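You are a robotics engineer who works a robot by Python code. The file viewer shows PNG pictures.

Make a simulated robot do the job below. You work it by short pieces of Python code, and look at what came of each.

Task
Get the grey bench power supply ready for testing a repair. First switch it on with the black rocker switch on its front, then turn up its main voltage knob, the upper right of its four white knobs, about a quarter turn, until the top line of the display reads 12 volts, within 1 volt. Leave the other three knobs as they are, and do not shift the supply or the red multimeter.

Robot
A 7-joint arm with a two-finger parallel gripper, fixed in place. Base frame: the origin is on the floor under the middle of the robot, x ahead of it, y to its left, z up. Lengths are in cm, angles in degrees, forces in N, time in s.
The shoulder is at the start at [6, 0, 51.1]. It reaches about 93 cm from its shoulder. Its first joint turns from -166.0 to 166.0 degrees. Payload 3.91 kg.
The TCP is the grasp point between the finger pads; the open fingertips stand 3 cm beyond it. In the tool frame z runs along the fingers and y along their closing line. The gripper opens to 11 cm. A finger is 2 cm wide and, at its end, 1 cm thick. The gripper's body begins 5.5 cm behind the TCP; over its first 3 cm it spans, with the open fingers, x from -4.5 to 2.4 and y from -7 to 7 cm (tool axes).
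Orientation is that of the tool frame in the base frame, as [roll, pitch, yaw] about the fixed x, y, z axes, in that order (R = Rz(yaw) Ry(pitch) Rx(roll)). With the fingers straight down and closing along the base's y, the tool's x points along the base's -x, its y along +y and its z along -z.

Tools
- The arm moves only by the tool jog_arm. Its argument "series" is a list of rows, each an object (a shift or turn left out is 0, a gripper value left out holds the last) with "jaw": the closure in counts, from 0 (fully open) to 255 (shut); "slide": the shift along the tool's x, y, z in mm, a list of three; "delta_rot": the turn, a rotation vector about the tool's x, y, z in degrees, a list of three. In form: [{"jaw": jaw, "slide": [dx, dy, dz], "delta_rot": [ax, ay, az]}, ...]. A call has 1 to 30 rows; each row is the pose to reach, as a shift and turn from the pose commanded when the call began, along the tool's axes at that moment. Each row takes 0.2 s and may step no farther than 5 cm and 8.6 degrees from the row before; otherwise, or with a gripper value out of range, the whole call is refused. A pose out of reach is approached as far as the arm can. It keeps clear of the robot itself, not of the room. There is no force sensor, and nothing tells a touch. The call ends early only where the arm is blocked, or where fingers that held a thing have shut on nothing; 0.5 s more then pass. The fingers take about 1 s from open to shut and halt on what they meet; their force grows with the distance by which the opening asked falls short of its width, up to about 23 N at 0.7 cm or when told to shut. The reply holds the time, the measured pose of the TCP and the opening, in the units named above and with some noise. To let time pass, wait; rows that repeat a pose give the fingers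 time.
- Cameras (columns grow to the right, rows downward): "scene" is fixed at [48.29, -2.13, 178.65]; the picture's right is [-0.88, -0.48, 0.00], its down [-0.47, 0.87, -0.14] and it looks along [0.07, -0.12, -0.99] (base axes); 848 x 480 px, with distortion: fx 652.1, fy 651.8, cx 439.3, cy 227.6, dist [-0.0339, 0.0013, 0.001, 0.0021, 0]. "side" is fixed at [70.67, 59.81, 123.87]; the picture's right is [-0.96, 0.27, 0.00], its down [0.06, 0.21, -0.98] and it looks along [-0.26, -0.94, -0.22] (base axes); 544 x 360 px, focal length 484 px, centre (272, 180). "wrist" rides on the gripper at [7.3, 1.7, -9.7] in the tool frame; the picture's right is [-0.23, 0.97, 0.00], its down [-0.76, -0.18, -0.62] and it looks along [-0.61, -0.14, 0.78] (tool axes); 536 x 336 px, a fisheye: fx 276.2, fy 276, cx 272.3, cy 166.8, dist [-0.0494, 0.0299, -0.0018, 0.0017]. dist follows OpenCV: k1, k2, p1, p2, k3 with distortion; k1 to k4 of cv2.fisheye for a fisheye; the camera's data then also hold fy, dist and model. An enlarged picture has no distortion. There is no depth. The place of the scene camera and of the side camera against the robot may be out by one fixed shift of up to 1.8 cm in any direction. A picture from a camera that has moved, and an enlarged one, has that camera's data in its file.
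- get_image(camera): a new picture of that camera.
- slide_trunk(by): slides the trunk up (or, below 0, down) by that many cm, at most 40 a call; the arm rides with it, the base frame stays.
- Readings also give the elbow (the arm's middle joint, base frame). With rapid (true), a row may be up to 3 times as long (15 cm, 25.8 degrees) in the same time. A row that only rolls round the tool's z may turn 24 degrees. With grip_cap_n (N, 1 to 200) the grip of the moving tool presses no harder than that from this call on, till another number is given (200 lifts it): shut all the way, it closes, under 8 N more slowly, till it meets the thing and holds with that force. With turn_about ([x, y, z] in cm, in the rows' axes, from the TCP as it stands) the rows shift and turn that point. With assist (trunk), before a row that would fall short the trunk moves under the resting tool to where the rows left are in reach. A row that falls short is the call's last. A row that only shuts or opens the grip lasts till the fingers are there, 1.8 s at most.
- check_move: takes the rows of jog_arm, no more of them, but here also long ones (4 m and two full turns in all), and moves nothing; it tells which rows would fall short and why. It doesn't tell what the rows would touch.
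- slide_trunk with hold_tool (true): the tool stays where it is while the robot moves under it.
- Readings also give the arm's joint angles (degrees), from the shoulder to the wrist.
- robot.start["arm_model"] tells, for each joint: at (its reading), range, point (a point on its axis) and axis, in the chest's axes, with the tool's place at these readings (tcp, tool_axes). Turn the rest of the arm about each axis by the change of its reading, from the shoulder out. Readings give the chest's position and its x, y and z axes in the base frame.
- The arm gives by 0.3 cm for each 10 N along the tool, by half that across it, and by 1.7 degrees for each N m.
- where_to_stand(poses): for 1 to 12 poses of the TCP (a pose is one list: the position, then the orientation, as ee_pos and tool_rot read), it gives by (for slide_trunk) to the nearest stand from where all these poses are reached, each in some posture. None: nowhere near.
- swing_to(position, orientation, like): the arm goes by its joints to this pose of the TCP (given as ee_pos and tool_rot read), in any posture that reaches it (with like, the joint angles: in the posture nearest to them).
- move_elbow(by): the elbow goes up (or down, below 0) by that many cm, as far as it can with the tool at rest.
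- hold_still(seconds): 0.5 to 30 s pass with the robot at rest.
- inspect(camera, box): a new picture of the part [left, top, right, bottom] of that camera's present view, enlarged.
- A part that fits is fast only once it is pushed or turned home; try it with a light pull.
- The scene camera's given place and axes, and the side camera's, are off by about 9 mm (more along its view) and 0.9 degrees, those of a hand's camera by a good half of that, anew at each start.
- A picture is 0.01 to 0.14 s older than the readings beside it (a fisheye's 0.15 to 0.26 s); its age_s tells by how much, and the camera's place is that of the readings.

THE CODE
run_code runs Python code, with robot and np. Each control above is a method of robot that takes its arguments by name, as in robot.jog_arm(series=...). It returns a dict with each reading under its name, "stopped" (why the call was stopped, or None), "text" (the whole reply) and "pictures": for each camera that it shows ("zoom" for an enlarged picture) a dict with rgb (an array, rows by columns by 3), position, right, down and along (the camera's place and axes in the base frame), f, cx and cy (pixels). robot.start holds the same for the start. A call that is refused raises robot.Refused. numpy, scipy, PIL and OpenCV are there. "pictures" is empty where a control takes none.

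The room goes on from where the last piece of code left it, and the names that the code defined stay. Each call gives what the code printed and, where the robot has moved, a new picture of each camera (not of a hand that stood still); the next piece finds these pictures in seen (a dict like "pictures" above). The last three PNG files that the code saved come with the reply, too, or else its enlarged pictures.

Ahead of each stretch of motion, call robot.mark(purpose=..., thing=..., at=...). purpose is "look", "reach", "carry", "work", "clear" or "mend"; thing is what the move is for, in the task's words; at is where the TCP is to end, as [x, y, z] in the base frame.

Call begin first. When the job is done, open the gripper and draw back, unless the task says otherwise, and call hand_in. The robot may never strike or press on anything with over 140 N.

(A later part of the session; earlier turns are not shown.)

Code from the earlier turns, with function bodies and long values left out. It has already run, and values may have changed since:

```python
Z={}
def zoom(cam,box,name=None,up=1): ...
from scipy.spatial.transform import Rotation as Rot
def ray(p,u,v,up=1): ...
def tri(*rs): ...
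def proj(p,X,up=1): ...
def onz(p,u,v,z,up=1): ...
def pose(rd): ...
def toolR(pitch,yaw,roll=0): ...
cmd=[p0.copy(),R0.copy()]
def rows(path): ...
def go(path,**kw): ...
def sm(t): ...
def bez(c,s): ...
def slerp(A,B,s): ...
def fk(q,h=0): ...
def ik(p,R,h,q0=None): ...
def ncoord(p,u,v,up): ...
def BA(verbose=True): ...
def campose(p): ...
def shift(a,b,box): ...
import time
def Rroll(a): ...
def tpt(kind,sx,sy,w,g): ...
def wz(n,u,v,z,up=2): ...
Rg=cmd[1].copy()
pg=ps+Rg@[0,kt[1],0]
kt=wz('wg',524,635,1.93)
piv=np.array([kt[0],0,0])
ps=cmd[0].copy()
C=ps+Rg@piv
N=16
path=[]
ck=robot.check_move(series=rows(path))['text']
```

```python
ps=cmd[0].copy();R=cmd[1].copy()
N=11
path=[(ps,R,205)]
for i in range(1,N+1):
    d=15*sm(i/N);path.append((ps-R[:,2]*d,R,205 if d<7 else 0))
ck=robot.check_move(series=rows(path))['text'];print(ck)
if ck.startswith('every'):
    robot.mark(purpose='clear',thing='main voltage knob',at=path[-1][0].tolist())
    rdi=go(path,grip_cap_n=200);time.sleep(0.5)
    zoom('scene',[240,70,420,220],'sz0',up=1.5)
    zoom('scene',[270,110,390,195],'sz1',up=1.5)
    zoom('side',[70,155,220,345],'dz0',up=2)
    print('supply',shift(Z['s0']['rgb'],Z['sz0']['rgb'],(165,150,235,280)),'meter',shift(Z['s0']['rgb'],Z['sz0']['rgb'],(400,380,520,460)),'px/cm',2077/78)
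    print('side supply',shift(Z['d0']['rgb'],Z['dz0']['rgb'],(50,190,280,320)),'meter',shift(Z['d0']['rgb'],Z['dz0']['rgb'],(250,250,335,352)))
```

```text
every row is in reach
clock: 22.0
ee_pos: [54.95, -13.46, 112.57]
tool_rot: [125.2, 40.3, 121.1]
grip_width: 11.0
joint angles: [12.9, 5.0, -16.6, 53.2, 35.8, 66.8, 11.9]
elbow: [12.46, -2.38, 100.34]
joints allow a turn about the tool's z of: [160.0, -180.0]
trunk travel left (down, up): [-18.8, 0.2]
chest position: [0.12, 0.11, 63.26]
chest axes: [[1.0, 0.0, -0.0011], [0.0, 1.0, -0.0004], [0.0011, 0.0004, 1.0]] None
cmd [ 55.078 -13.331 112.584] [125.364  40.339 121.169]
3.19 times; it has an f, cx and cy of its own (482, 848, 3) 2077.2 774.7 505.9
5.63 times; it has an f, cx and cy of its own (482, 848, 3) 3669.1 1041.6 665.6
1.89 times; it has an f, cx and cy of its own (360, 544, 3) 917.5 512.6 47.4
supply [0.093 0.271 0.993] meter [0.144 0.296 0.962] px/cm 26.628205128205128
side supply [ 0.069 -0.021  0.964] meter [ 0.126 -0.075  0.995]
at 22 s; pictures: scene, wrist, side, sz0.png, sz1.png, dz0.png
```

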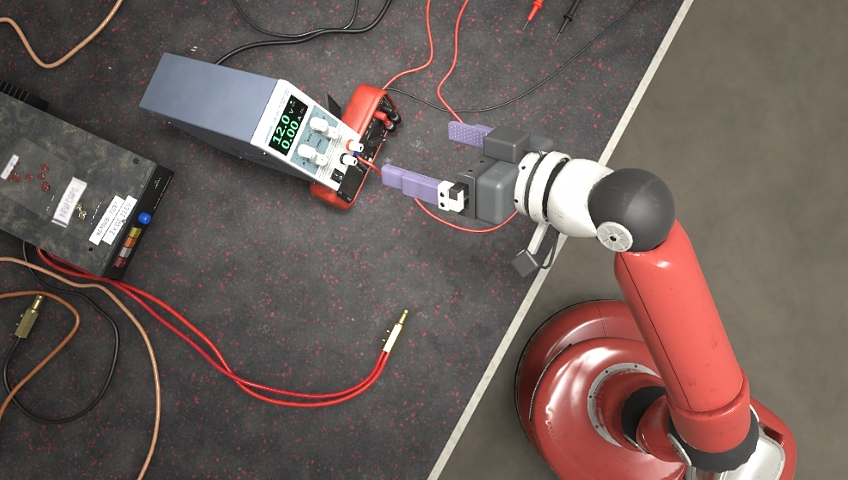

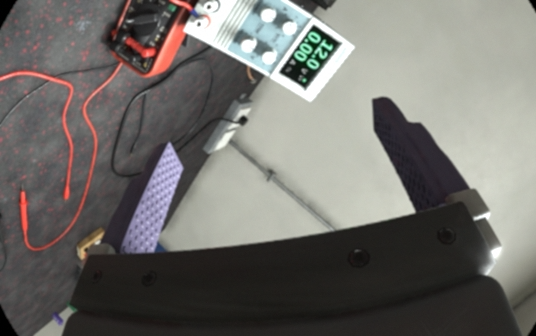

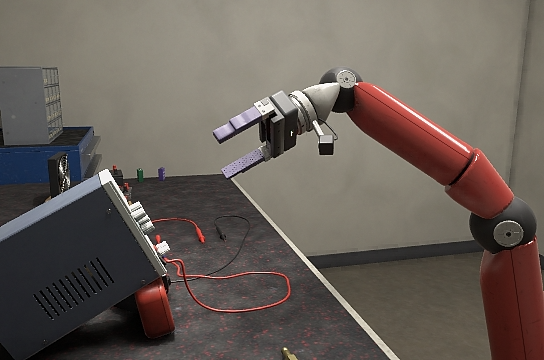

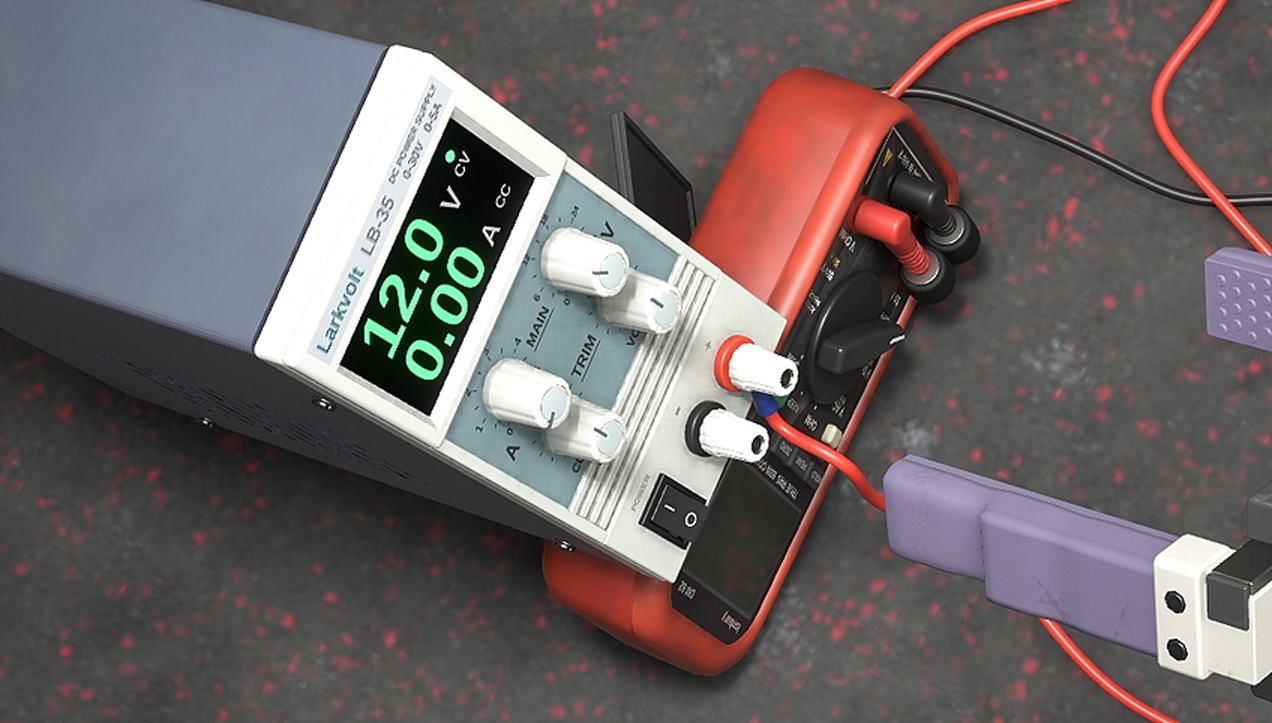

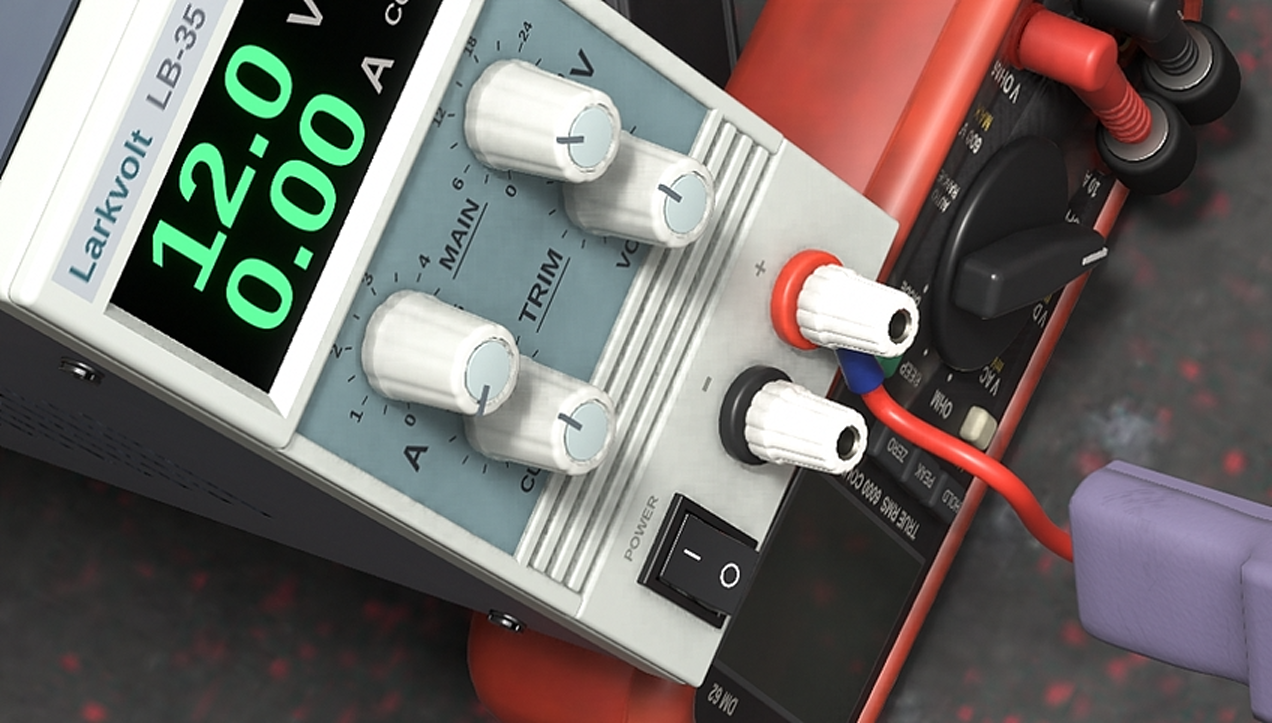

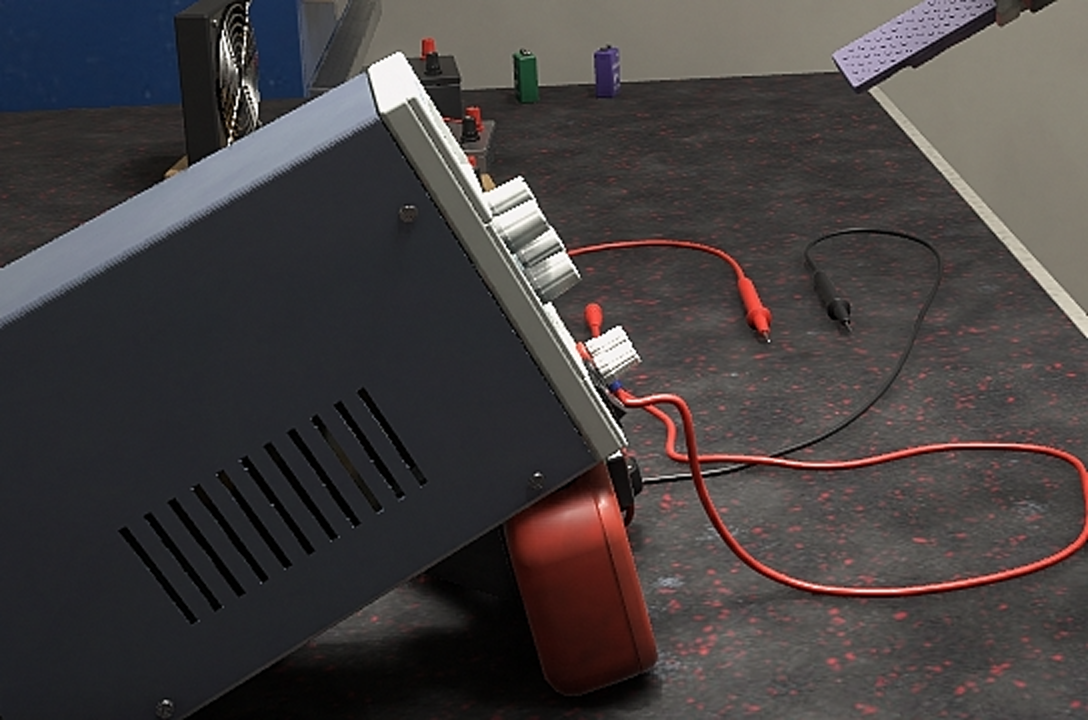

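Request:
hand_in()

```text
Handed in.
```

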